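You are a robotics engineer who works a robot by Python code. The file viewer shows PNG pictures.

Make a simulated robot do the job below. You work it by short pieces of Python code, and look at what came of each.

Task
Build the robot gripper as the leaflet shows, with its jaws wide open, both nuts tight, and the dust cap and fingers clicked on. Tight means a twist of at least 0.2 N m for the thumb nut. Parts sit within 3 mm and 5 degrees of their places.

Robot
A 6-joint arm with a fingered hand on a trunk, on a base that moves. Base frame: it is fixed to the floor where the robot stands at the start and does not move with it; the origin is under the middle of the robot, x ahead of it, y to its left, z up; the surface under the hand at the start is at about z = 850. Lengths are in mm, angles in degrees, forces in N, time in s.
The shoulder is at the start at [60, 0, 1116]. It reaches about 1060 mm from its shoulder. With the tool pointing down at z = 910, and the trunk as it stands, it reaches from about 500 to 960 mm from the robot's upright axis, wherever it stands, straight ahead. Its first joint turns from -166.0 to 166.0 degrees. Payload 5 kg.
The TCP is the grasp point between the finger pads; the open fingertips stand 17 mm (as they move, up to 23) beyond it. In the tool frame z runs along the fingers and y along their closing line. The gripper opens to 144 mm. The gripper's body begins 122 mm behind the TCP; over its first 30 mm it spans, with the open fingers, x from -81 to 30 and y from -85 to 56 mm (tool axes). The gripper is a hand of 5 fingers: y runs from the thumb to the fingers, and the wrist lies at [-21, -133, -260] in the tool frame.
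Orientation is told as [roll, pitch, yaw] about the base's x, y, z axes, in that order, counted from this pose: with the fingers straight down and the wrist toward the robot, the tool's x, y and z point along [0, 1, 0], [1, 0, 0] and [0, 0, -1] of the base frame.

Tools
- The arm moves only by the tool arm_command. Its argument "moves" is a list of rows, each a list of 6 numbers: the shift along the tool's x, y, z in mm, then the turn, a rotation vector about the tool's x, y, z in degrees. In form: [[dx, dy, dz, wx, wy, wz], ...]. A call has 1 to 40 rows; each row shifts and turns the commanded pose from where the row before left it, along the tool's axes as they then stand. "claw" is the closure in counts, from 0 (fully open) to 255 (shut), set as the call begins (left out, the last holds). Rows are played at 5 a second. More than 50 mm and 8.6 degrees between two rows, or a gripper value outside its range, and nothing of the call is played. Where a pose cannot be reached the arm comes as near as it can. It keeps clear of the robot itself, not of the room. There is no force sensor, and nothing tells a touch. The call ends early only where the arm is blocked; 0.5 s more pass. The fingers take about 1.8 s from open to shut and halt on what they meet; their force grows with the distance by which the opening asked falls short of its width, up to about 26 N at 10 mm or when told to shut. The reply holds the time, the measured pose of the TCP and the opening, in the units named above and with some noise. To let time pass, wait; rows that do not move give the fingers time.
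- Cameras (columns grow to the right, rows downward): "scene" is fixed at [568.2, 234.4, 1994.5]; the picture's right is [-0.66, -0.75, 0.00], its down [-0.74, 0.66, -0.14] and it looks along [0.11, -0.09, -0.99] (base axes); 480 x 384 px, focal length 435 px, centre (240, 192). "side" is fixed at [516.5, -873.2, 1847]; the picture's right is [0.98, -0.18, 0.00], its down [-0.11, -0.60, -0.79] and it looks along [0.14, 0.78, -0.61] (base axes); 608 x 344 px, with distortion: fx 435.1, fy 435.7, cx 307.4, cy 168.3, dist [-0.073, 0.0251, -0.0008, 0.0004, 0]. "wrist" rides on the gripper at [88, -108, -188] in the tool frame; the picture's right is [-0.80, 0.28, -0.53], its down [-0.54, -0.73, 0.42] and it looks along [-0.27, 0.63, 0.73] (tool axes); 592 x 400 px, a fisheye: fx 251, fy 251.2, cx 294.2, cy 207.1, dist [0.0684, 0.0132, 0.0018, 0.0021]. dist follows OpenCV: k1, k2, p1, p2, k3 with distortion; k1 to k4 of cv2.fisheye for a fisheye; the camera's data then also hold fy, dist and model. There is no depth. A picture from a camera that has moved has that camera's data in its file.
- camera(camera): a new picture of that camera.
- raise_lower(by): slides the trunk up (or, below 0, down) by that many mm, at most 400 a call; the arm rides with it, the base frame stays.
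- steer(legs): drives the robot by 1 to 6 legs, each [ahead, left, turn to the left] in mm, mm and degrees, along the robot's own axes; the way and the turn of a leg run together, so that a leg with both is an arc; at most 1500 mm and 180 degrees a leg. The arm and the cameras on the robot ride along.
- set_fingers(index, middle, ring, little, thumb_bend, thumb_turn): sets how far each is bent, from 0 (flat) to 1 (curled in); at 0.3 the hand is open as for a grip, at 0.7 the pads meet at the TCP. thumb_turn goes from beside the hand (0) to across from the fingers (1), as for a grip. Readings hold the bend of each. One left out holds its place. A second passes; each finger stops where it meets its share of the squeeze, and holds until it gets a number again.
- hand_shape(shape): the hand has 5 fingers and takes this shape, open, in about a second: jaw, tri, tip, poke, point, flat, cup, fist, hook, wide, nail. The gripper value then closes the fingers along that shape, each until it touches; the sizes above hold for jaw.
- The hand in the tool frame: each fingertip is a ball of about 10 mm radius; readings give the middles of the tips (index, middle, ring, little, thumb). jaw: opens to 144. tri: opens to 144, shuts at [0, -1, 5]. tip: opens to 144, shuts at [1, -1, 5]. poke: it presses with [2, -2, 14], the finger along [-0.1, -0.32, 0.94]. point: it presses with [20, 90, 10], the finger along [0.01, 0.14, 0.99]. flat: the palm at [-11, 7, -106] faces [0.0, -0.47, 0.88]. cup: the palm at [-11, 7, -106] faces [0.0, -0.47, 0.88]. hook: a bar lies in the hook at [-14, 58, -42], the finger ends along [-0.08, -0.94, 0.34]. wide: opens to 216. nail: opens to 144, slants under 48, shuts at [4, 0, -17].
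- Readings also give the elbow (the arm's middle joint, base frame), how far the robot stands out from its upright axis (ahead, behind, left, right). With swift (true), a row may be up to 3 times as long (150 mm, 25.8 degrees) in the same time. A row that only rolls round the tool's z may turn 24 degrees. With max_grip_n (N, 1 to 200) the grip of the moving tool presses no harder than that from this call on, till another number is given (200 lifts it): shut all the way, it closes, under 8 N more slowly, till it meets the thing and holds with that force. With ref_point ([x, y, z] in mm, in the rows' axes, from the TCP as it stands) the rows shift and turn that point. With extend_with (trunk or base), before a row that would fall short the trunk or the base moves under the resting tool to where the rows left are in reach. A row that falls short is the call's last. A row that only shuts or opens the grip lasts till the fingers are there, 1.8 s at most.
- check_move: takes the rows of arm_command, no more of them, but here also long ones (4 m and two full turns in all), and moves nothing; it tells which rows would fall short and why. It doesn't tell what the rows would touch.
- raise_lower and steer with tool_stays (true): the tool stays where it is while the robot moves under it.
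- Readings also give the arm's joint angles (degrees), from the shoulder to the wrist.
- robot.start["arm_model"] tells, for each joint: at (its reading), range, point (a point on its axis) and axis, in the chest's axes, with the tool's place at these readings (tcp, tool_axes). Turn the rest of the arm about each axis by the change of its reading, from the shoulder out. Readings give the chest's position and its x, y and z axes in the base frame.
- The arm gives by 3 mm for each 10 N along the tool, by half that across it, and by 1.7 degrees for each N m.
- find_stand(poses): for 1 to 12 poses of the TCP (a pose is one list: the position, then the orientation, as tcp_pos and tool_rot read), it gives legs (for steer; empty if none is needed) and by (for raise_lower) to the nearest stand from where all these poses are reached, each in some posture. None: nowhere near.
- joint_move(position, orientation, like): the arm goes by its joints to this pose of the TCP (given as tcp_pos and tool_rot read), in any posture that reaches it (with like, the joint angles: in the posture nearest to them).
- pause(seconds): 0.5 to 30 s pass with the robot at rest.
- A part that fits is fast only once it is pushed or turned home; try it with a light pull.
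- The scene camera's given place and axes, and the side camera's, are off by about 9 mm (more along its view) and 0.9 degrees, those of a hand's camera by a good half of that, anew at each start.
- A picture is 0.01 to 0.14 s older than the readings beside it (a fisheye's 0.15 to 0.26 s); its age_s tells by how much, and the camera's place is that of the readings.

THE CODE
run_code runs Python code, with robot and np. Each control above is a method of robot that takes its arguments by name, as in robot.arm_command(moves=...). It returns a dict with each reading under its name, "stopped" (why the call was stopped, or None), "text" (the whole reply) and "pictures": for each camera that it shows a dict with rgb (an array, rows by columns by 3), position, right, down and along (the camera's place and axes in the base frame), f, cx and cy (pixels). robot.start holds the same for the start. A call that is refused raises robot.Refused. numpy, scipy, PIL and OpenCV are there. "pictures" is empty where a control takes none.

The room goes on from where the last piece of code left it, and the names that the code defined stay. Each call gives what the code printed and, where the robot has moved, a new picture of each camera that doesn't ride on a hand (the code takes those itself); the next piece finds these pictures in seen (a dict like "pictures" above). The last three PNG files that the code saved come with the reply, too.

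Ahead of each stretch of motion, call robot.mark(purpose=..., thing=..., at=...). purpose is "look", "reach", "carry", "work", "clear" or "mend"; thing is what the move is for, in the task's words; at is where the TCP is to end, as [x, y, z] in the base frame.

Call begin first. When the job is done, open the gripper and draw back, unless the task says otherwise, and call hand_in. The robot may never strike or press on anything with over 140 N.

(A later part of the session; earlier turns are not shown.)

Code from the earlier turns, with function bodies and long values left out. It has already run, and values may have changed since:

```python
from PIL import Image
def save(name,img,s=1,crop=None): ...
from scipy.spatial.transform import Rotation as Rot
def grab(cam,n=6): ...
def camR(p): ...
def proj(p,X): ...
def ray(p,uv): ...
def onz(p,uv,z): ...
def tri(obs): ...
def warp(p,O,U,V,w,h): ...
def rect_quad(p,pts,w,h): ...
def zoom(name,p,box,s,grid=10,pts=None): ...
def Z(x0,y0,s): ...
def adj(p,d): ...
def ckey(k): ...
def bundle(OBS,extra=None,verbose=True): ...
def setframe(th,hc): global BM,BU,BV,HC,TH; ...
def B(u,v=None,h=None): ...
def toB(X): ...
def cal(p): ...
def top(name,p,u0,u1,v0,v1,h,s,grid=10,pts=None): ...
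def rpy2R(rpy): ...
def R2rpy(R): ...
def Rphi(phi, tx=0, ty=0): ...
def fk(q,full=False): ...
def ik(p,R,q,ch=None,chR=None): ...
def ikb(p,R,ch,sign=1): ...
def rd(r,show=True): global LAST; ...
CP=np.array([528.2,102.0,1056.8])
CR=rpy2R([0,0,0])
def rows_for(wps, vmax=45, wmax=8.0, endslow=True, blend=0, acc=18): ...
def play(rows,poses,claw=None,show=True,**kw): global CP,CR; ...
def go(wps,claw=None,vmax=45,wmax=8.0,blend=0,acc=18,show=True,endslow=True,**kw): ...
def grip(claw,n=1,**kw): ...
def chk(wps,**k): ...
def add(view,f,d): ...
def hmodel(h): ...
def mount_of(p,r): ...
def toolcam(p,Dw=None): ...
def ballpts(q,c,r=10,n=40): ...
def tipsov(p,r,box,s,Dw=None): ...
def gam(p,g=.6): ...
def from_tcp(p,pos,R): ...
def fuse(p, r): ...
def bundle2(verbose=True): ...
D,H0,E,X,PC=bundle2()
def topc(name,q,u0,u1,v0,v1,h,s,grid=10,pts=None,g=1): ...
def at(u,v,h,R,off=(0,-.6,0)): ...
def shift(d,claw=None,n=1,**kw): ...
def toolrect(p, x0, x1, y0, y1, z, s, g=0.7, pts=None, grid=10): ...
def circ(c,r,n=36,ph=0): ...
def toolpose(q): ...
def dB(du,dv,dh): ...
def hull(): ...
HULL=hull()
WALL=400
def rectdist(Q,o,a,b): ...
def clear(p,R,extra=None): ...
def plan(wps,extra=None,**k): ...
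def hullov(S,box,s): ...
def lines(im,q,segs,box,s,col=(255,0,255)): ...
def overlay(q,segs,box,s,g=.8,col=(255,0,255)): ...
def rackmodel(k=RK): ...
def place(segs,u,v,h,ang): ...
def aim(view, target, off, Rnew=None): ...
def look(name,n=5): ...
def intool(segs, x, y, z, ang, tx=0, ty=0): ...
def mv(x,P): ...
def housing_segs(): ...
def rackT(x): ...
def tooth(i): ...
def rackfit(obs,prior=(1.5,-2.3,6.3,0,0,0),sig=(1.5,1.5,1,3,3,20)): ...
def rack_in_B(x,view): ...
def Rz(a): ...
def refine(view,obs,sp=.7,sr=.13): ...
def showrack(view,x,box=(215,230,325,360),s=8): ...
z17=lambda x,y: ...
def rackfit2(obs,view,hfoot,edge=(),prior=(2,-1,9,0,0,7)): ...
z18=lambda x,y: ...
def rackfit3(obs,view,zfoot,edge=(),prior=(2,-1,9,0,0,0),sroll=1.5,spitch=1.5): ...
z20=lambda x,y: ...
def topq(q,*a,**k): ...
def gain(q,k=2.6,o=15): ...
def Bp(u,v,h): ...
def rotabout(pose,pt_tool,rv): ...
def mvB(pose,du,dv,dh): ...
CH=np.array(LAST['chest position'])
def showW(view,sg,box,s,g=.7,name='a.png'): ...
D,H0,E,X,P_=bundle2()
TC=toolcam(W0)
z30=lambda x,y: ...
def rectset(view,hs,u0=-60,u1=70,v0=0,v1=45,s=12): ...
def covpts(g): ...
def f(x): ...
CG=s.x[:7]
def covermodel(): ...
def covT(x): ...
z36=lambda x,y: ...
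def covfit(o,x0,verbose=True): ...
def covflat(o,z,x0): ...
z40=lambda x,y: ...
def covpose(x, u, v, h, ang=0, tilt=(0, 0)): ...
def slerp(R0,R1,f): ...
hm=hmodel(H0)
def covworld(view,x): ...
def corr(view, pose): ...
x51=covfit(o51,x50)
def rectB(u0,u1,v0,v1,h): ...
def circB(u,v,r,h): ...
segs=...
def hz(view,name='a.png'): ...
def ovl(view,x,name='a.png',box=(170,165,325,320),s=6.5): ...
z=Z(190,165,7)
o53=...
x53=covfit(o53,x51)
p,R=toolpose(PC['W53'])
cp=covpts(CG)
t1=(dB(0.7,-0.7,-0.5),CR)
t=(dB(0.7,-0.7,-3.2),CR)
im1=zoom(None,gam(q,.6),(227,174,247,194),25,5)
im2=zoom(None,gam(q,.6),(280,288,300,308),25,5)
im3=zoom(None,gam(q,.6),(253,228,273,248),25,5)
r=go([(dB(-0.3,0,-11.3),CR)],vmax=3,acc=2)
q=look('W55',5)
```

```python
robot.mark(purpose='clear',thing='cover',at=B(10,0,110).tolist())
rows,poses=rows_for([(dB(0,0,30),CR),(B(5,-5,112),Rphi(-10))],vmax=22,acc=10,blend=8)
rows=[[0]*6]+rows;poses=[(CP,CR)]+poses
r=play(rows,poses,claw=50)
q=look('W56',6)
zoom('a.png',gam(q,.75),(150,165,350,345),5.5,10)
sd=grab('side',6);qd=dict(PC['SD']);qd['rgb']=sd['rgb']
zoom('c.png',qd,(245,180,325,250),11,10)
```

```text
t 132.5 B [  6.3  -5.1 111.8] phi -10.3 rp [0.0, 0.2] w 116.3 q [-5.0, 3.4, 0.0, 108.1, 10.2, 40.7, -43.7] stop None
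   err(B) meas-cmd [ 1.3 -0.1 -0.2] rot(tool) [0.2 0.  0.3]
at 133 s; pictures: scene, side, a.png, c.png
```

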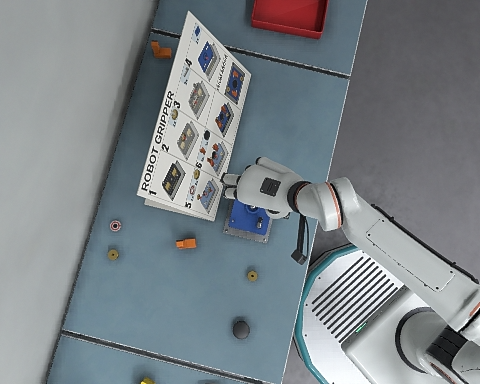

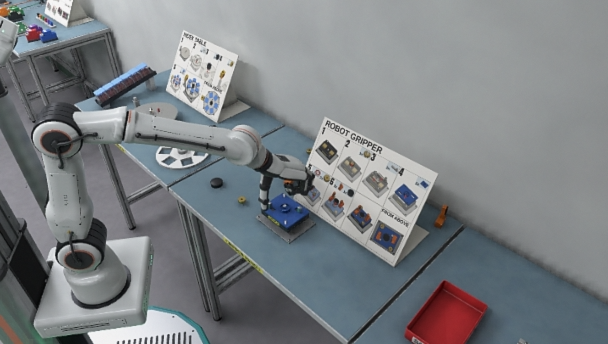

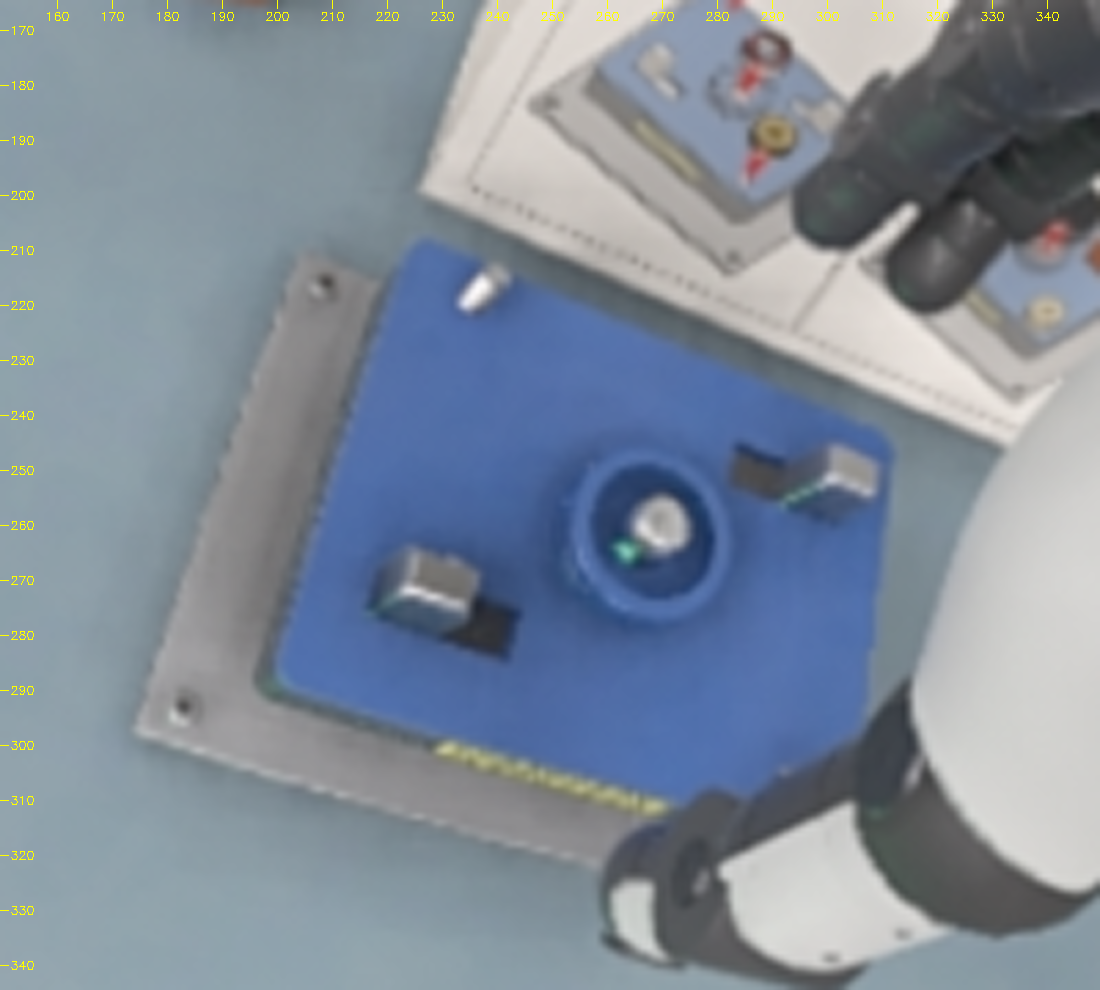

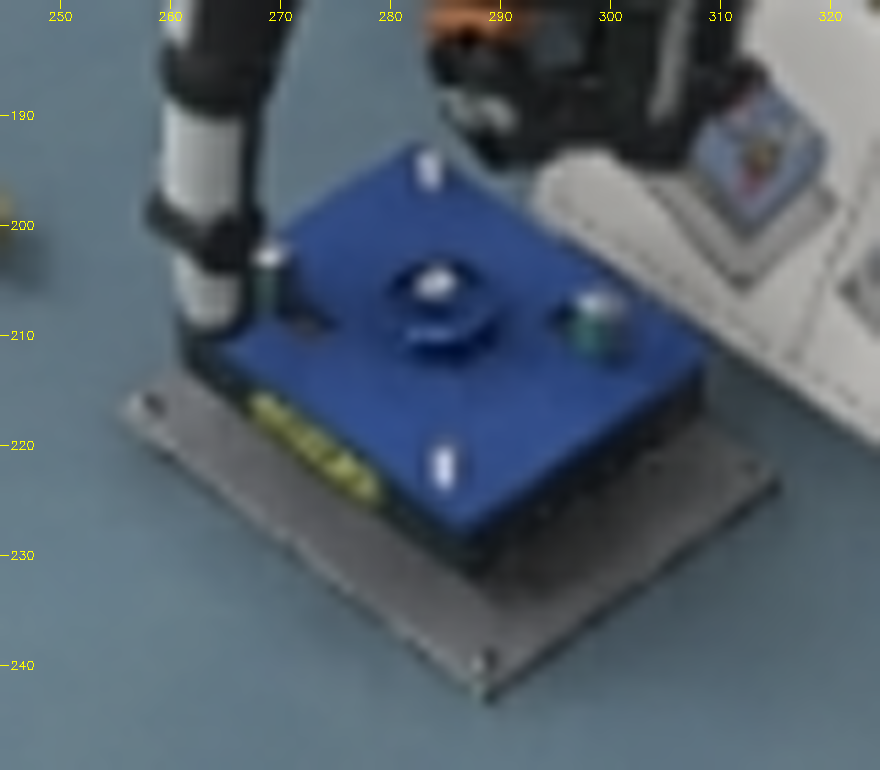

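```python
z=Z(150,165,5.5)
refine('W56',{'scrLF':z(184,707),'scrLB':z(324,284),'pLF':z(134,735),'pLB':z(301,249)})
q=PC['W56']
cs=place(covermodel(),0,0,52.3,0)
im=overlay(q,segs[:5]+cs,(165,200,320,320),7,.7);Image.fromarray(im).save('a.png')
for nm,(u,v) in {'bear':(-130.5,336.9),'nutB':(-203.6,319.6)}.items():
    for ph in (-90,-60,-45,-30,-15,0,20):
        p,R=B(u,v,-4),Rphi(ph)
        qq,e=ikb(p,R,CH);c=clear(p,R)
        print(nm,ph,qq,'e %.1f'%e,'leaf %.0f wall %.0f'%(c[0],c[1]))
print(robot.start['arm_model'])
```

```text
W56 corr [-0.3  0.1  0.2 -0.1 -0.   0. ] res 0.384137186886619 tool [  7.9  -6.  111.7] cmd [  5.  -5. 112.]
bear -90 [-37.7  75.8  11.8 -69.4 102.5  60.3] e 66.0 leaf 100 wall -61
bear -60 [-35.8  75.3  11.8 -58.4  86.6  39.7] e 20.3 leaf 94 wall 15
bear -45 [-34.   74.9  11.8 -49.5  79.1  26.4] e 3.1 leaf 82 wall 10
bear -30 [-31.6  64.2  31.4 -36.4  61.1  17.9] e 0.0 leaf 60 wall 6
bear -15 [-28.9  61.8  35.6 -21.7  53.9  -1.9] e 0.0 leaf 34 wall 4
bear 0 [-26.2  64.2  31.2  -7.9  56.2 -26.6] e 0.0 leaf 5 wall 3
bear 20 [-23.2  75.   11.8   1.1  71.9 -56.5] e 8.5 leaf -32 wall -11
nutB -90 [-42.8  75.6  11.8 -71.9 108.3  61.3] e 58.6 leaf 129 wall -44
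nutB -60 [-41.3  75.1  11.8 -61.8  92.2  41.7] e 11.3 leaf 128 wall 33
nutB -45 [-39.6  64.4  30.9 -51.7  73.6  38.2] e 0.0 leaf 127 wall 27
nutB -30 [-37.3  57.5  43.4 -40.5  57.8  28.2] e 0.0 leaf 120 wall 23
nutB -15 [-34.6  54.9  47.9 -25.9  48.8   8.8] e 0.0 leaf 103 wall 21
nutB 0 [-31.8  55.5  46.8  -9.5  47.4 -17.2] e 0.0 leaf 78 wall 20
nutB 20 [-28.4  61.7  35.8   4.6  58.9 -50.9] e 0.0 leaf 39 wall 6
{'at': [-13.43, -17.18, 0.0, 115.28, -25.42, 53.88, 4.3], 'range': [[-164.0, 164.0], [-84.0, 118.0], [0.0, 0.0], [2.0, 147.0], [-164.0, 164.0], [-164.0, 164.0], [-172.0, 172.0]], 'point': [[59.6, -0.5, -171.4], [59.6, -0.6, 0.3], [29.0, -8.0, 101.6], [-5.8, -16.4, 349.7], [125.9, 15.0, 370.1], [394.6, 79.2, 330.9], [436.8, 79.2, 275.0]], 'axis': [[0.0004, 0.0006, -1.0], [-0.2322, 0.9727, 0.0005], [0.0, 0.0, 0.0], [-0.2322, 0.9727, 0.0005], [0.963, 0.23, -0.1404], [0.2493, 0.8638, -0.4378], [0.6022, 0.0006, -0.7983]], 'slides': [False, False, False, False, False, False, False], 'tcp': [528.1, 100.7, 70.8], 'tool_axes': [[-0.0001, 1.0, 0.0007], [1.0, 0.0001, 0.0005], [0.0005, 0.0007, -1.0]]}
at 133 s; pictures: a.png
```

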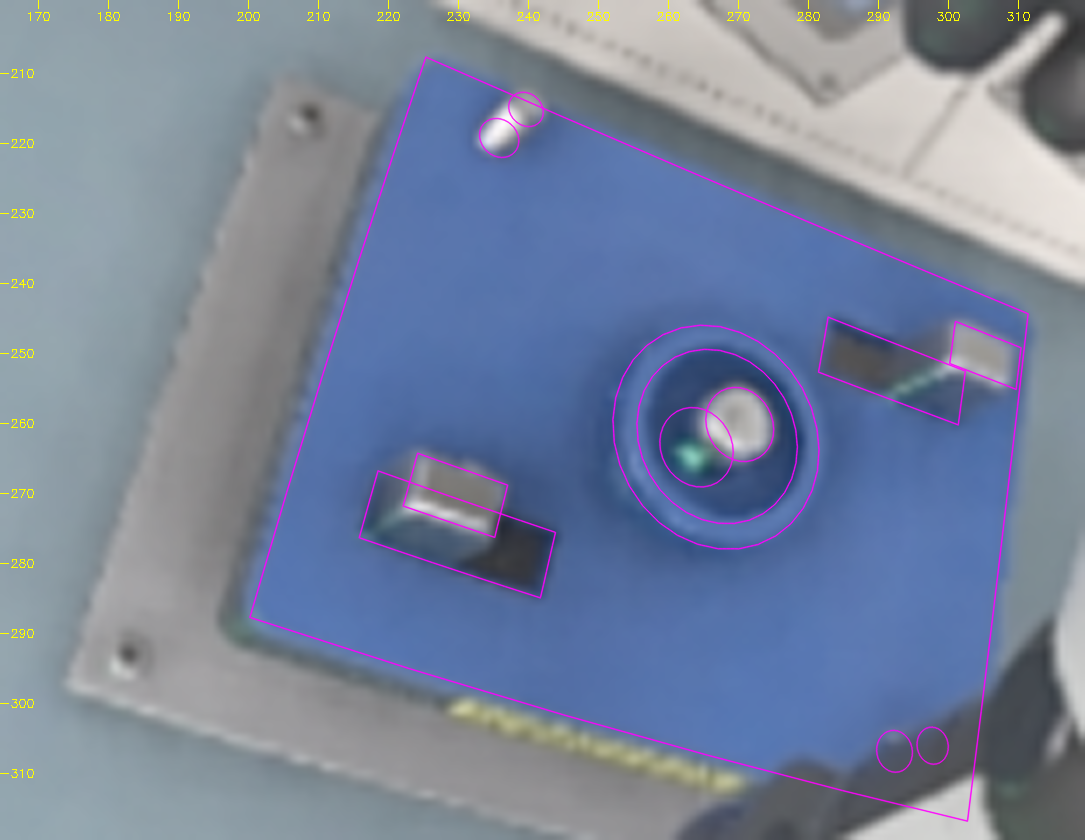

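```python
print(WALL, HULL[np.argsort(-HULL[:,1]-HULL[:,3])[:12]])
print(toB(X['bear']),toB(X['nutB']))
wps=[(B(-185,30,118),Rphi(-20)),(B(-195,215,105),Rphi(-28)),(B(-133,331,26),Rphi(-28))]
rows,poses=plan(wps,blend=35,vmax=45,acc=14)
for p,R in poses: print(toB(p),ikb(p,R,CH)[0],np.round(clear(p,R)[:2]))
```

```text
400 [[-14.   46.  -45.   14. ]
 [  8.   45.  -40.   14. ]
 [-14.   46.  -42.   13. ]
 [-14.   44.7 -60.7  14. ]
 [-38.   44.  -45.   14. ]
 [  9.2  44.  -49.6  14. ]
 [-14.   43.3 -76.3  14. ]
 [ 10.4  43.  -59.2  14. ]
 [-38.   44.  -42.   13. ]
 [-38.   42.7 -60.7  14. ]
 [  8.   45.  -40.   11. ]
 [ 11.6  42.  -68.8  14. ]]
[-130.5  336.9    8.7] [-203.6  319.6   16.9]
15 rows; leaflet 44 at row 9 [-60.  34. -98.] wall 12 at row 14 [  8.  45. -40.]
   every row is in reach
fingertips at the last pose, as now bent (base frame): [[889.0, 442.0, 869.0], [892.0, 417.0, 869.0], [818.0, 384.0, 954.0], [818.0, 368.0, 963.0], [754.0, 412.0, 871.0]]
[ -7.8  -2.6 112.4] [ -7.    2.6 109.3   8.5  39.3 -39.7] [102. 343.]
[-33.4   2.1 113.2] [-10.6   1.3 110.7   4.1  37.7 -31.3] [ 99. 338.]
[-71.7   9.1 114.4] [-16.2  -0.2 112.1  -3.9  36.3 -17.7] [ 94. 331.]
[-112.8   16.7  115.7] [-22.4  -1.  112.8 -13.6  36.4  -2.8] [ 98. 324.]
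[-153.8   24.4  117. ] [-28.7  -0.9 112.6 -23.3  38.   11.3] [107. 316.]
[-181.4   43.8  116.8] [-33.1   1.9 109.5 -30.1  40.4  21. ] [106. 297.]
[-187.8   81.8  114.4] [-34.5   8.  102.6 -33.   42.4  24.8] [ 82. 260.]
[-190.   123.4  111.4] [-35.2  14.8  94.4 -35.1  45.   26.7] [ 58. 218.]
[-192.3  165.1  108.5] [-35.8  21.8  85.3 -36.8  48.4  27.7] [ 47. 177.]
[-192.2  205.5  103.3] [-36.1  29.1  75.4 -38.1  52.2  27.7] [ 44. 137.]
[-181.5  240.3   87.7] [-35.2  36.   66.9 -37.5  53.7  25.7] [ 46. 102.]
[-164.6  272.    66.2] [-33.8  43.   58.4 -36.4  54.6  22.9] [48. 71.]
[-148.8  301.5   46.1] [-32.5  50.7  48.3 -35.4  56.9  19.5] [50. 41.]
[-138.3  321.2   32.7] [-31.8  57.   39.1 -35.   59.8  16.4] [53. 21.]
[-133.  331.   26.] [-31.4  60.9  33.  -34.9  62.1  14.4] [53. 12.]
at 133 s; pictures: scene, side
```

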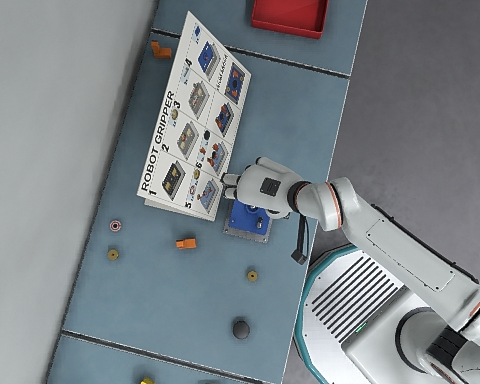

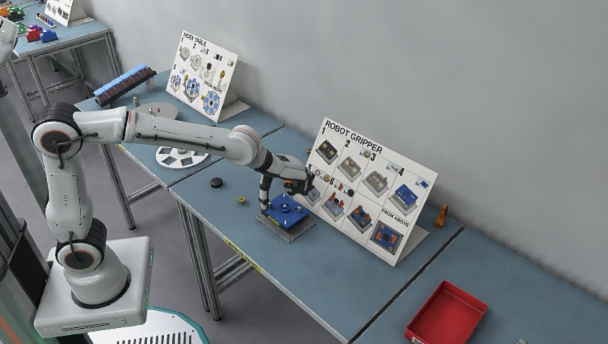

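```python
robot.mark(purpose='reach',thing='bearing',at=B(-130.5,336.9,-3).tolist())
r=robot.hand_shape(shape='nail');rd(r);print(r['fingertips'])
wps=[(B(-185,30,118),Rphi(-20)),(B(-195,215,105),Rphi(-30)),(B(-138,322,26),Rphi(-32))]
rows,poses=rows_for(wps,blend=35,vmax=45,acc=14)
r=play(rows,poses,claw=183,max_grip_n=5)
print(r['fingertips'],r['bend'])
q=look('W57',6)
zoom('a.png',gam(q,.75),(200,100,420,320),4.5,10)
im=topc(None,q,-170,-90,300,380,8.7,10,10);Image.fromarray(im).save('b.png')
sc=grab('scene',6);qs=dict(PC['SC']);qs['rgb']=sc['rgb']
zoom('c.png',qs,(70,180,170,280),9,10)
```

```text
t 133.4 B [  6.4  -5.2 111.7] phi -10.2 rp [0.1, 0.2] w 131.3 q [-4.9, 3.5, 0.0, 108.0, 10.3, 40.8, -44.0] stop None
[[1.1, 80.7, 3.9], [-11.0, -5.1, -60.6], [-35.9, -10.2, -78.9], [-51.9, -11.9, -88.0], [0.2, -83.0, 3.4]]
t 137.1 B [-136.6  321.2   25.5] phi -32.2 rp [0.0, 0.2] w 39.9 q [-32.3, 57.9, 0.0, 38.1, -38.4, 61.9, 21.2] stop None
   err(B) meas-cmd [ 1.4 -0.8 -0.5] rot(tool) [0.2 0.  0.2]
[[2.3, 30.3, -16.2], [-12.0, -5.5, -67.1], [-35.2, -10.2, -77.5], [-51.9, -11.9, -88.0], [2.2, -31.1, -16.9]] [0.7, 0.93, 0.95, 0.96, 0.48, 1.0]
at 137 s; pictures: scene, side, a.png, b.png, c.png
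```

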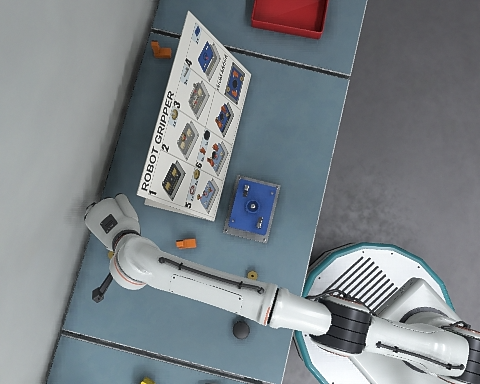

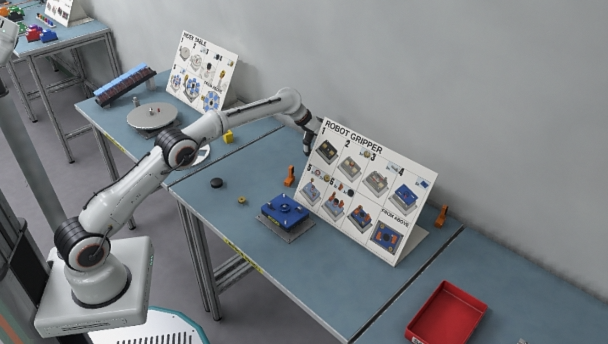

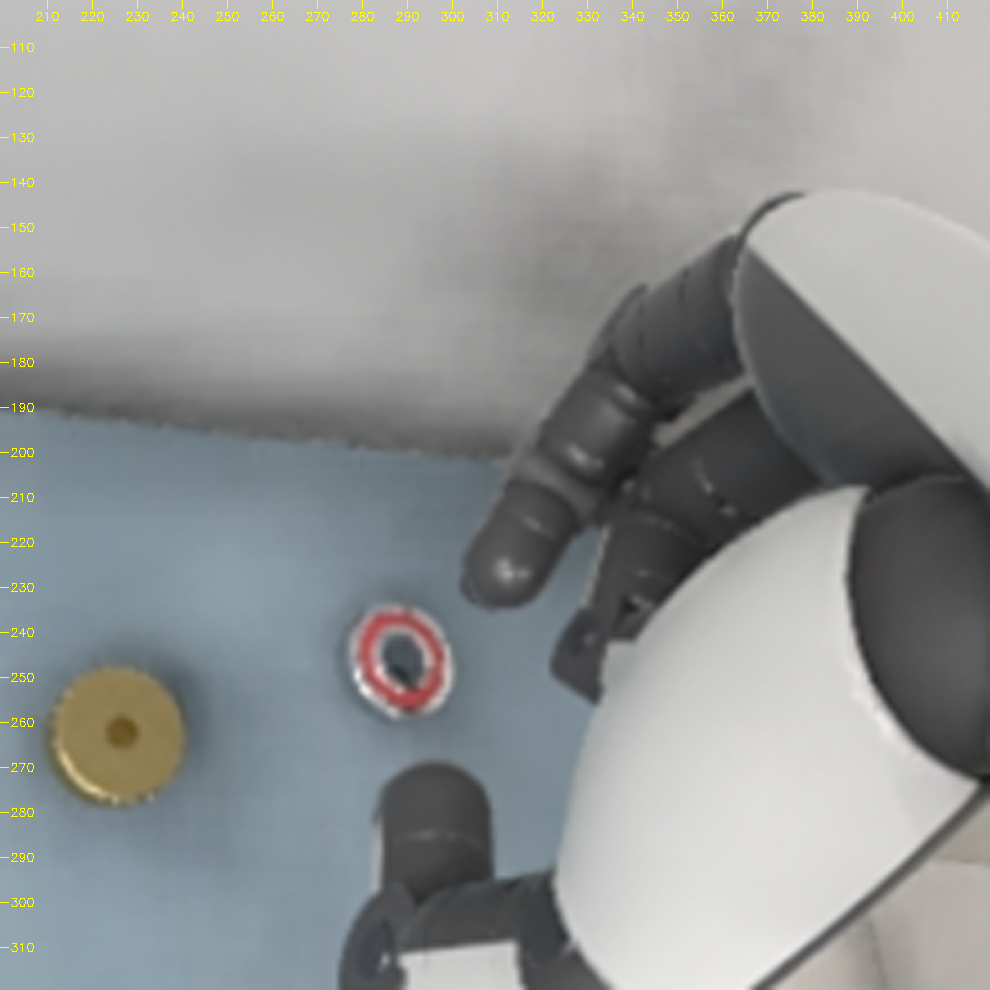

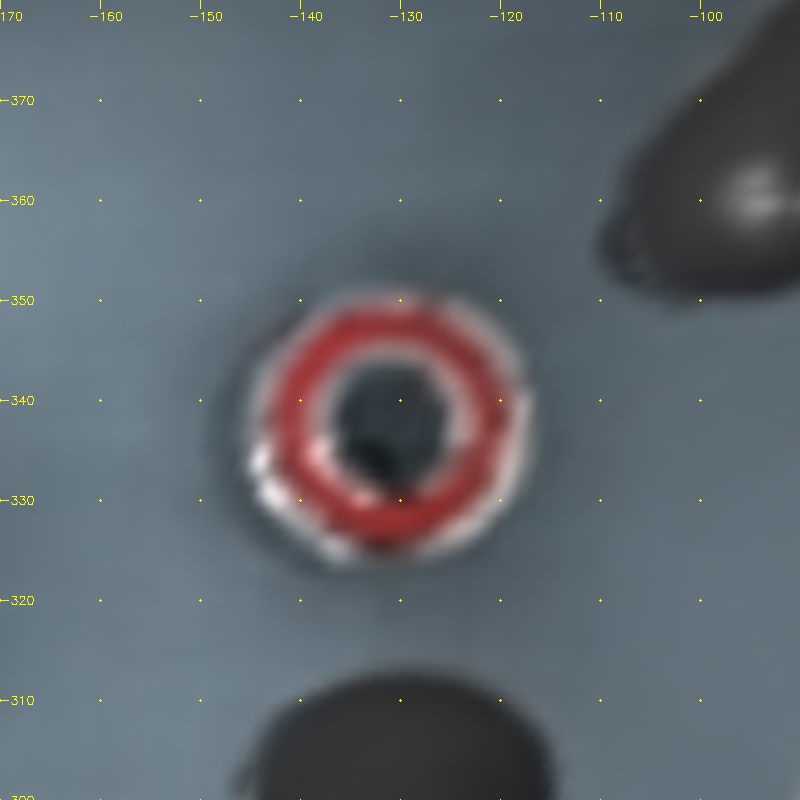

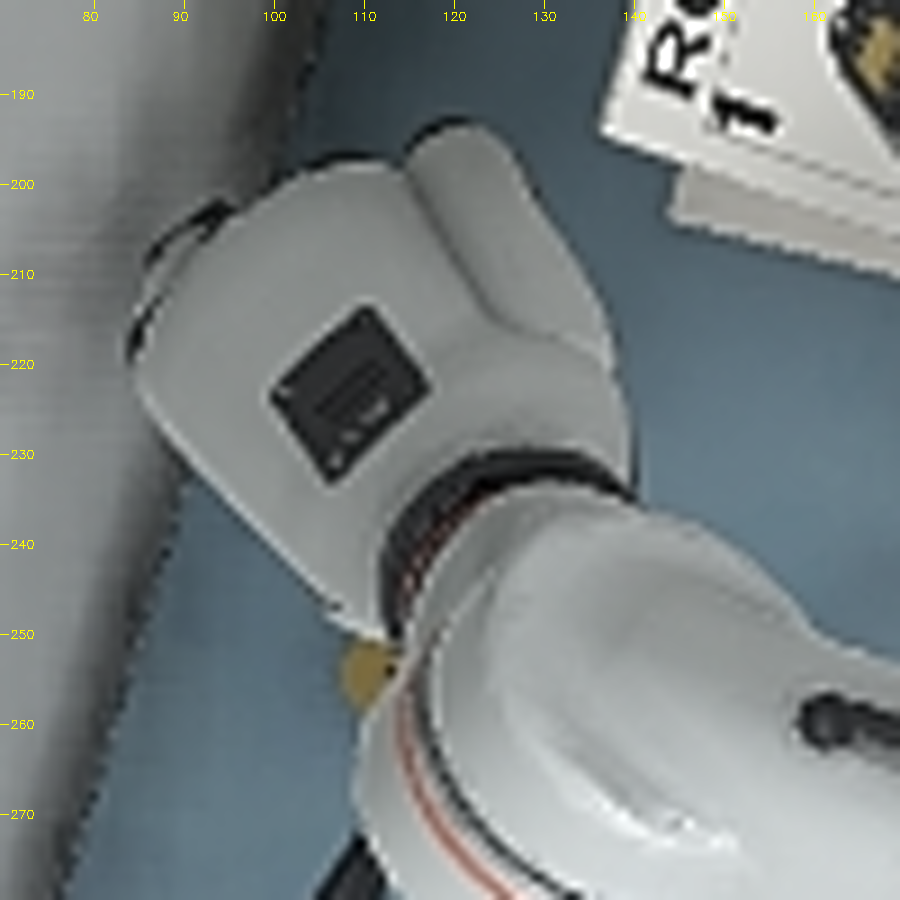

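```python
q=PC['W57'];z=Z(200,100,4.5)
for P in [(100,415),(300,438),(490,460)]: print('edge',toB(onz(q,z(*P),851.6)))
p,R=toolpose(q);print(toB(p))
o=np.array(TC['position'])
for nm,P in {'pip outer':(640,288),'pip outer2':(595,360),'pip mid':(655,370),'dip outer':(515,460),'dip mid':(555,490),'tip':(505,565),'mcp outer':(770,205),'palm':(850,192)}.items():
    d=ray(TC,z(*P))
    out=[]
    for x in (6,12,18):
        T=o+d*(x-o[0])/d[0];out.append((T.round(0).tolist(),round(float(toB(p+R@T)[1]))))
    print(nm,out)
print(toB(onz(q,z(121,733),850+16.9)))
```

```text
edge [-196.7  398.4    1.6]
edge [-144.7  397.3    1.6]
edge [-85.  396.2   1.6]
[-136.3  321.1   25.6]
pip outer [([6.0, 98.0, -48.0], 407), ([12.0, 84.0, -58.0], 399), ([18.0, 69.0, -68.0], 390)]
pip outer2 [([6.0, 81.0, -36.0], 393), ([12.0, 68.0, -47.0], 385), ([18.0, 55.0, -57.0], 377)]
pip mid [([6.0, 59.0, -61.0], 374), ([12.0, 47.0, -70.0], 368), ([18.0, 36.0, -79.0], 361)]
dip outer [([6.0, 63.0, -11.0], 378), ([12.0, 51.0, -23.0], 371), ([18.0, 39.0, -36.0], 364)]
dip mid [([6.0, 41.0, -34.0], 359), ([12.0, 30.0, -45.0], 353), ([18.0, 20.0, -56.0], 348)]
tip [([6.0, 26.0, -22.0], 346), ([12.0, 17.0, -34.0], 342), ([18.0, 7.0, -45.0], 337)]
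mcp outer [([6.0, 89.0, -91.0], 400), ([12.0, 76.0, -98.0], 392), ([18.0, 62.0, -105.0], 383)]
palm [([6.0, 71.0, -114.0], 385), ([12.0, 59.0, -119.0], 378), ([18.0, 46.0, -125.0], 370)]
[-204.   321.5   16.9]
at 137 s; pictures: none, as the robot has not moved
```

```python
z=Z(70,180,9)
for P in [(127,352),(135,320),(150,255),(185,222),(215,200)]:
    print(P,[toB(onz(qs,z(*P),850+h)).round(0).tolist() for h in (60,85,125)])
for P in [(320,50),(185,490),(65,880)]: print('edge',toB(onz(qs,z(*P),851.6)))
zoom('a.png',gam(qs,.7),(75,192,115,232),22,5)
zoom('b.png',gam(PC['W44'],.7),(235,110,300,165),14,5)
topc('c.png',qs,-500,500,330,480,1.6,1.4,50,g=.7)
```

```text
(127, 352) [[-133.0, 403.0, 60.0], [-133.0, 394.0, 85.0], [-132.0, 380.0, 125.0]]
(135, 320) [[-124.0, 404.0, 60.0], [-124.0, 395.0, 85.0], [-124.0, 380.0, 125.0]]
(150, 255) [[-105.0, 405.0, 60.0], [-106.0, 396.0, 85.0], [-107.0, 381.0, 125.0]]
(185, 222) [[-94.0, 398.0, 60.0], [-95.0, 389.0, 85.0], [-96.0, 375.0, 125.0]]
(215, 200) [[-86.0, 392.0, 60.0], [-87.0, 383.0, 85.0], [-88.0, 369.0, 125.0]]
edge [-33.6 394.8   1.6]
edge [-168.   396.1    1.6]
edge [-283.6  397.2    1.6]
at 137 s; pictures: a.png, b.png, c.png
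```

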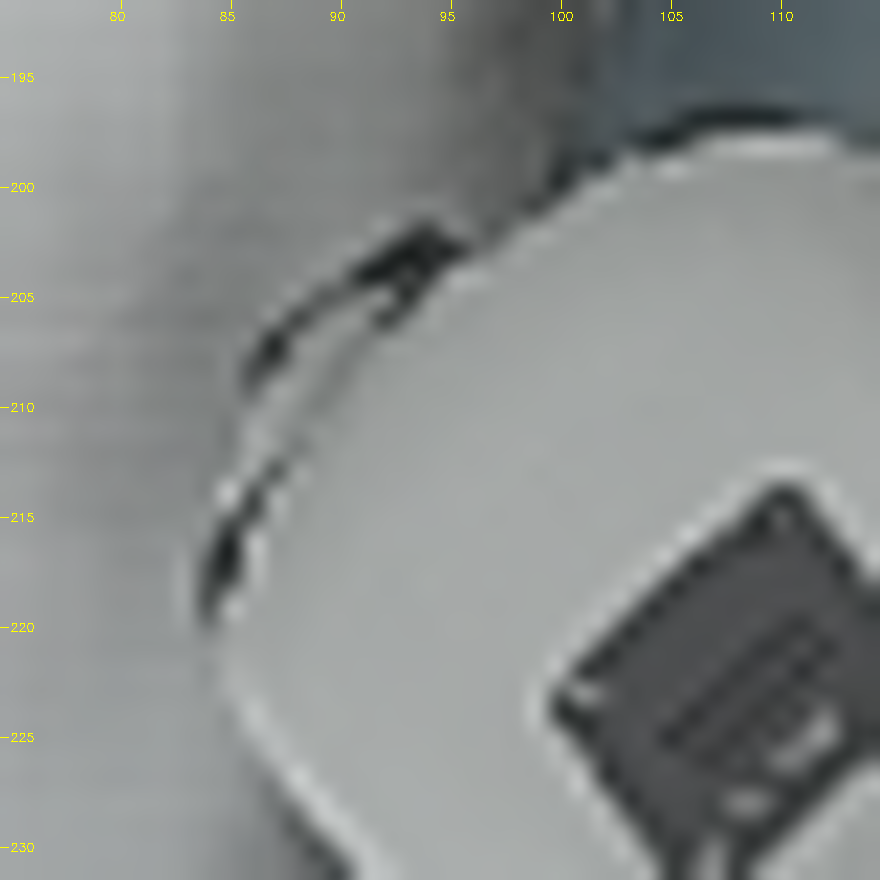

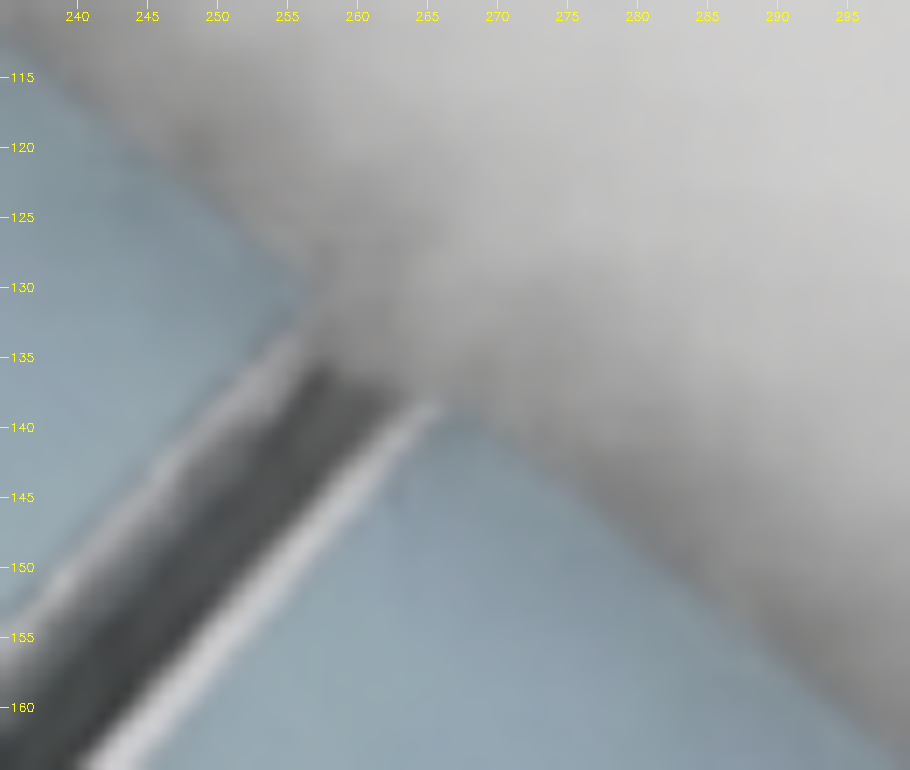

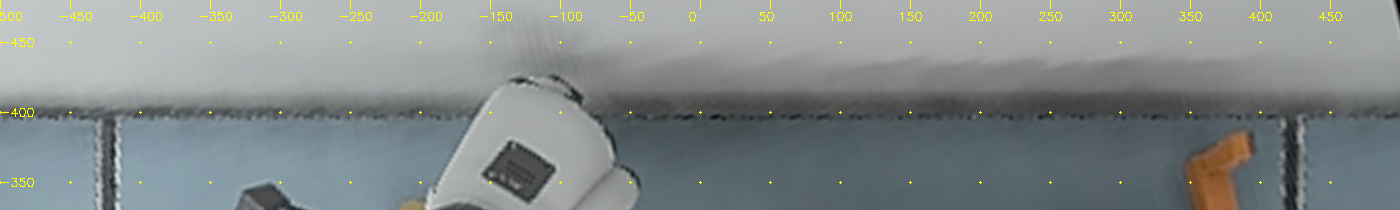

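```python
from scipy import ndimage as ndi
sd=grab('side',12);qd=dict(PC['SD']);qd['rgb']=sd['rgb']
sc=grab('scene',12);qs=dict(PC['SC']);qs['rgb']=sc['rgb']
def wallim(q,v,u0=-700,u1=100,h0=0,h1=400,s=.8):
    im=warp(q,B(u0,v,h1),BU/s,-np.array([0,0,1.])/s,int((u1-u0)*s),int((h1-h0)*s)).astype(float).mean(2)
    return im
def hp(im,a=2,b=20):
    m=(im>60).astype(float)
    f=lambda sg:ndi.gaussian_filter(im*m,sg)/(ndi.gaussian_filter(m,sg)+1e-6)
    return (f(a)-f(b))*m
ims=[np.clip(128+hp(wallim(q_,410))*25,0,255) for q_ in (PC['W44'],PC['W57'],qd,qs)]
Image.fromarray(np.vstack([np.hstack(ims[:2]),np.hstack(ims[2:])]).astype(np.uint8)).save('a.png')
zoom('b.png',gam(qd,.7),(0,0,200,172),5,20)
```

```text
at 137 s; pictures: a.png, b.png
```

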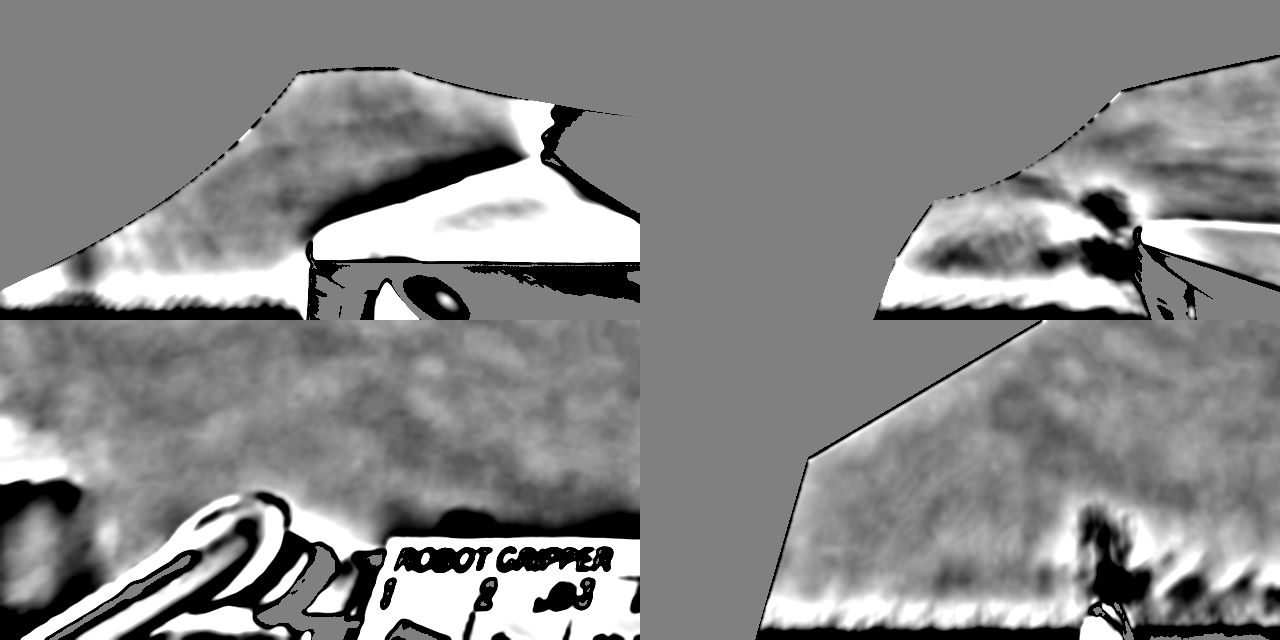

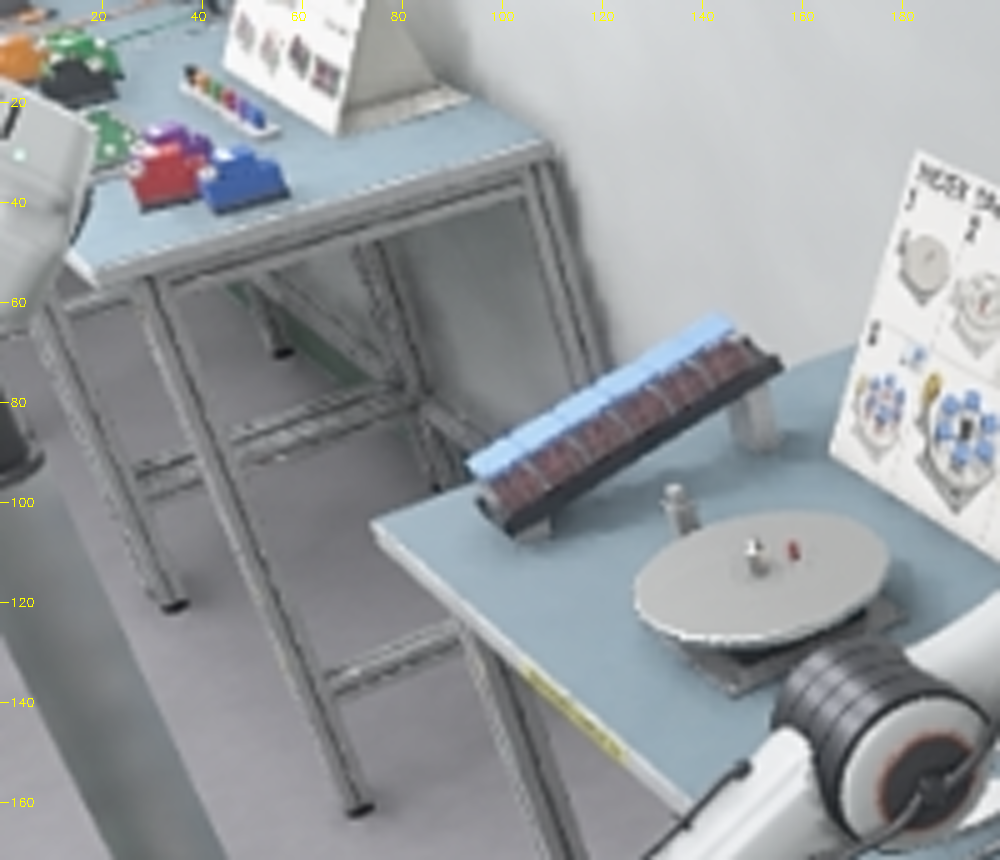

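```python
def sweep(qa,qb,box,vs):
    out=[]
    for v in vs:
        a=wallim(qa,v,box[0]-60,box[1]+60,box[2]-30,box[3]+30,.5);b=wallim(qb,v,box[0]-60,box[1]+60,box[2]-30,box[3]+30,.5)
        m=((a>60)&(b>60));m=ndi.binary_erosion(m,iterations=8)[15:-15,30:-30]
        a=hp(a,1.5,7)[15:-15,30:-30][m];b=hp(b,1.5,7)[15:-15,30:-30][m]
        out.append(np.corrcoef(a,b)[0,1])
    return np.array(out)
vs=np.arange(392,450,3)
np.set_printoptions(precision=2)
print(vs)
print(sweep(qd,qs,(-400,-100,240,380),vs))
print(sweep(qd,qs,(-100,300,230,420),vs))
print(sweep(PC['W44'],qs,(-480,-300,130,260),vs))
np.set_printoptions(precision=1)
```

```text
[392 395 398 401 404 407 410 413 416 419 422 425 428 431 434 437 440 443 446 449]
[ 0.07  0.17  0.32  0.49  0.65  0.74  0.72  0.6   0.42  0.22  0.06 -0.07 -0.17 -0.22 -0.19 -0.16 -0.13 -0.11 -0.11 -0.11]
[ 0.03  0.1   0.19  0.32  0.51  0.7   0.75  0.63  0.41  0.22  0.11  0.05  0.02  0.01 -0.   -0.01 -0.02 -0.02 -0.03 -0.02]
[ 0.12  0.02 -0.04 -0.03  0.08  0.33  0.44  0.34  0.21  0.11 -0.01 -0.04 -0.02  0.09  0.23  0.31  0.31  0.25  0.16  0.01]
at 137 s; pictures: none, as the robot has not moved
```

```python
WALL=409
HN=np.array([[6,69,-60,12.],[4,50,-32,11]])
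Rg=Rphi(-42)@Rot.from_euler('y',6,degrees=True).as_matrix()
print('tool z in B',Rg[:,2]@BM,'wrist',toB(B(0,0,0)+Rg@np.array([-21,-133,-260.])), toB(B(0,0,0)+Rphi(-42)@np.array([-21,-133,-260.])))
NOFF=np.array([2.8,-0.4,-16.5])
tb=at(-131-1.4,337.2+0.8,12.2,Rg,NOFF)
wps=[mvB(tb,-1,-1,16),tb]
rows,poses=plan(wps,extra=HN,blend=4,vmax=10,acc=5,wmax=4)
for p,R in poses: print(toB(p),ikb(p,R,CH)[0],np.round(clear(p,R,HN)[:2]))
```

```text
tool z in B [-0.1  0.1 -1. ] wrist [ -53.3 -131.   256.4] [ -73.4 -112.9  260. ]
6 rows; leaflet 58 at row 0 [ -50.  -50. -165.] wall 8 at row 5 [  6.  69. -60.]
   every row is in reach
fingertips at the last pose, as now bent (base frame): [[860.0, 420.0, 861.0], [821.0, 406.0, 910.0], [814.0, 382.0, 918.0], [810.0, 365.0, 927.0], [799.0, 428.0, 862.0]]
[-137.1  324.3   23.7] [-32.4  58.8  37.2 -38.8  61.9  23.1] [58. 12.]
[-135.4  328.8   19.2] [-32.3  59.7  36.4 -39.2  61.9  27. ] [59. 11.]
[-133.6  333.4   14.7] [-32.2  60.7  35.4 -39.7  62.   30.7] [59. 10.]
[-132.2  336.7    8.8] [-32.1  61.5  34.9 -40.   61.8  33.5] [59.  9.]
[-131.6  337.3   -0. ] [-32.1  61.9  35.5 -39.9  60.7  34.3] [61.  9.]
[-131.3  337.6   -4.5] [-32.   62.   35.8 -39.9  60.2  34.7] [61.  8.]
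at 137 s; pictures: scene, side
```

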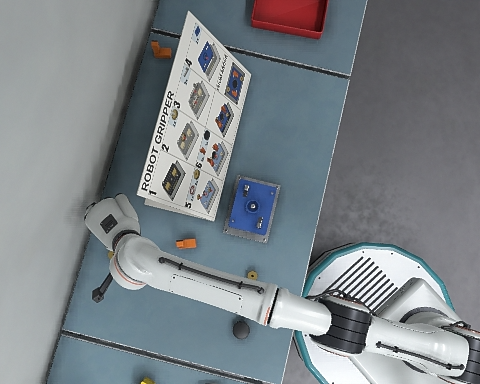

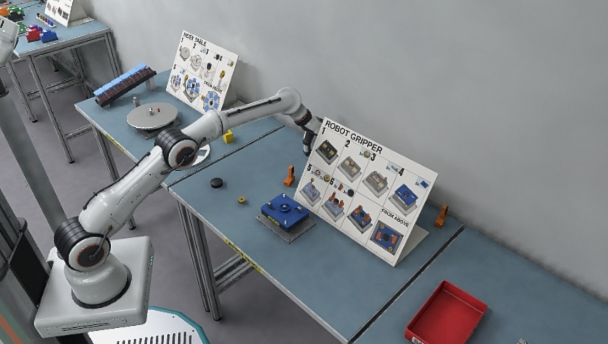

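```python
r=play(rows,poses)
print(r['fingertips'])
q=look('W58',5)
zoom('a.png',gam(q,.75),(260,190,350,310),9,10)
im=toolrect(q if False else W58,-30,35,-45,45,-12.5,10);Image.fromarray(im).save('b.png')
```

```text
t 138.8 B [-129.8  338.3   -5.6] phi -41.9 rp [5.9, 0.2] w 39.9 q [-31.8, 61.6, 0.0, 36.2, -39.6, 60.1, 34.3] stop None
   err(B) meas-cmd [ 1.6  0.7 -1.1] rot(tool) [ 0.2 -0.1 -0.1]
[[2.3, 30.3, -16.2], [-12.0, -5.5, -67.1], [-35.2, -10.2, -77.5], [-51.9, -11.9, -88.0], [2.2, -31.1, -16.9]]
at 139 s; pictures: scene, side, a.png, b.png
```

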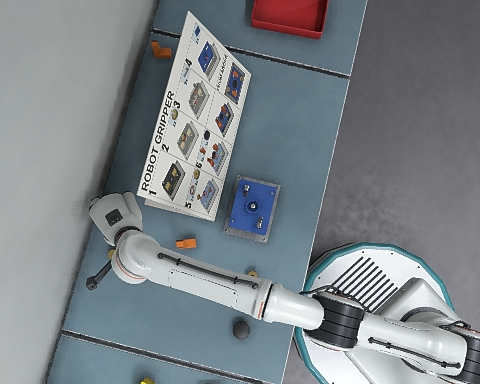

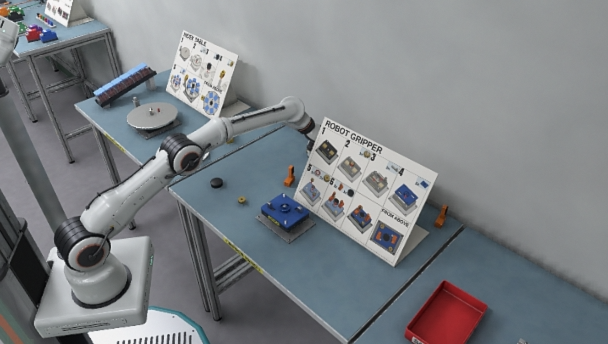

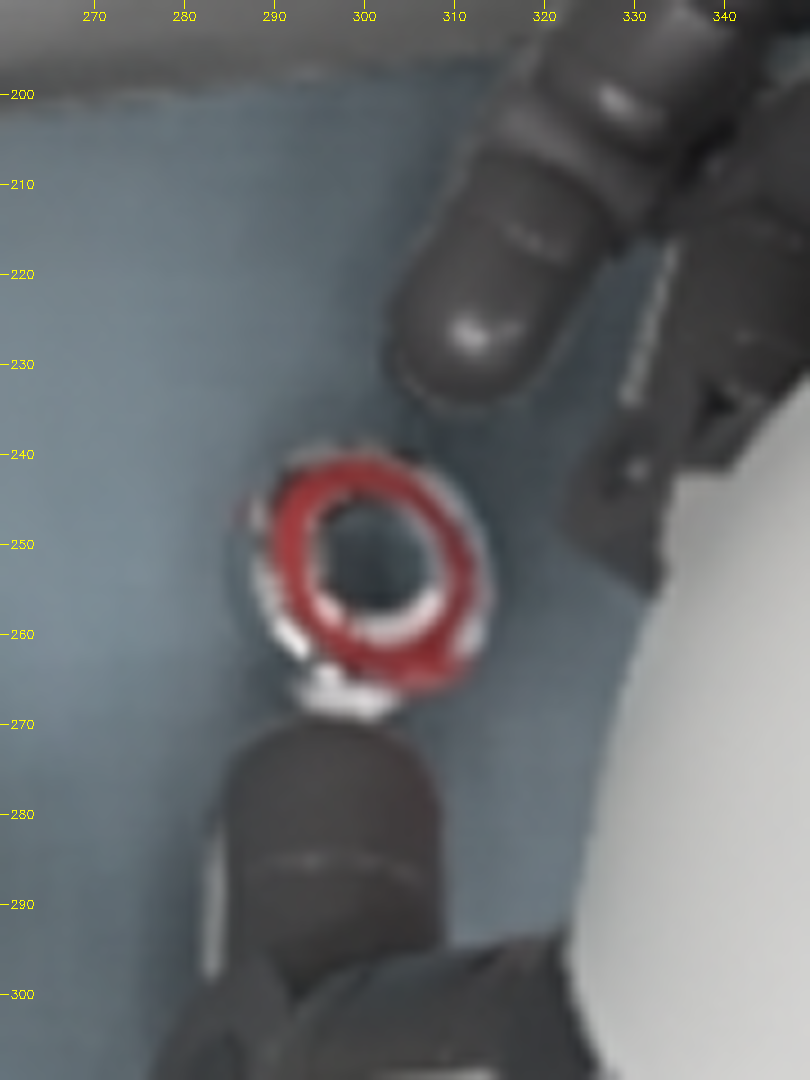

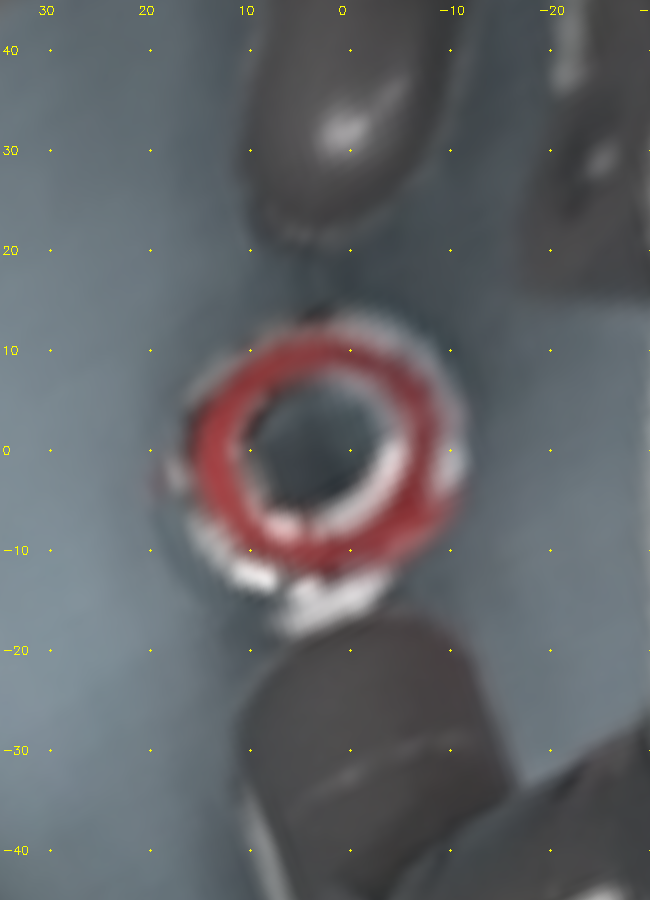

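```python
r=go([(dB(0,0,-1.6),CR)])
r=grip(255,1,max_grip_n=5)
print(r['fingertips'])
```

```text
t 139.4 B [-129.8  338.4   -5.9] phi -41.9 rp [5.9, 0.1] w 40.2 q [-31.8, 61.6, 0.0, 36.3, -39.5, 59.9, 34.4] stop None
   err(B) meas-cmd [1.5 0.8 0.2] rot(tool) [ 0.1 -0.1 -0.1]
t 140.1 B [-130.   337.9   -6.8] phi -41.9 rp [5.9, 0.1] w 30.8 q [-31.8, 61.6, 0.0, 36.4, -39.6, 59.9, 34.4] stop None
   err(B) meas-cmd [ 1.3  0.3 -0.7] rot(tool) [ 0.1 -0.1 -0.1]
   tips [3.2, 23.3, -16.9] [3.3, -25.6, -18.0] bend [0.72, 0.93, 0.95, 0.96, 0.49, 1.0]
[[3.2, 23.3, -16.9], [-12.0, -5.5, -67.1], [-35.2, -10.2, -77.5], [-51.9, -11.9, -88.0], [3.3, -25.6, -18.0]]
at 140 s; pictures: scene, side
```

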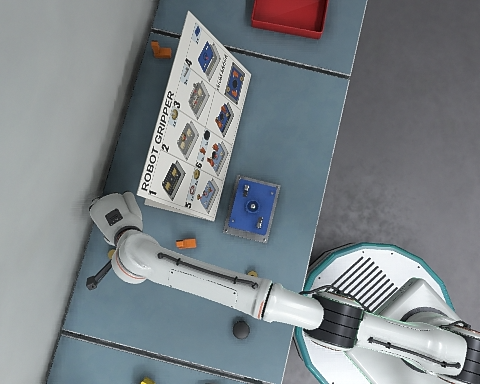

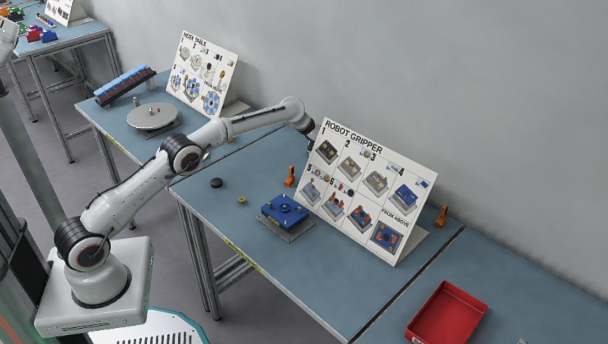

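```python
robot.mark(purpose='carry',thing='bearing',at=B(0,0,55).tolist())
wps=[(dB(0,0,12),CR),(dB(-3,-5,28),CR)]
r=go(wps,vmax=8,acc=4)
print(r['fingertips'])
q=look('W59',5)
zoom('a.png',gam(q,.75),(260,190,350,310),9,10)
im=toolrect(W59,-30,35,-45,45,-13.5,10);Image.fromarray(im).save('b.png')
```

```text
t 141.7 B [-133.1  333.7   21.2] phi -41.9 rp [5.9, 0.1] w 0.2 q [-32.0, 59.6, 0.0, 36.2, -39.8, 62.4, 32.8] stop None
   err(B) meas-cmd [ 1.2  1.1 -0.7] rot(tool) [ 0.1 -0.1 -0.1]
[[5.1, 8.4, -15.0], [-12.0, -5.5, -67.1], [-35.0, -10.0, -79.4], [-51.8, -11.0, -87.2], [2.8, -13.2, -18.3]]
at 142 s; pictures: scene, side, a.png, b.png
```

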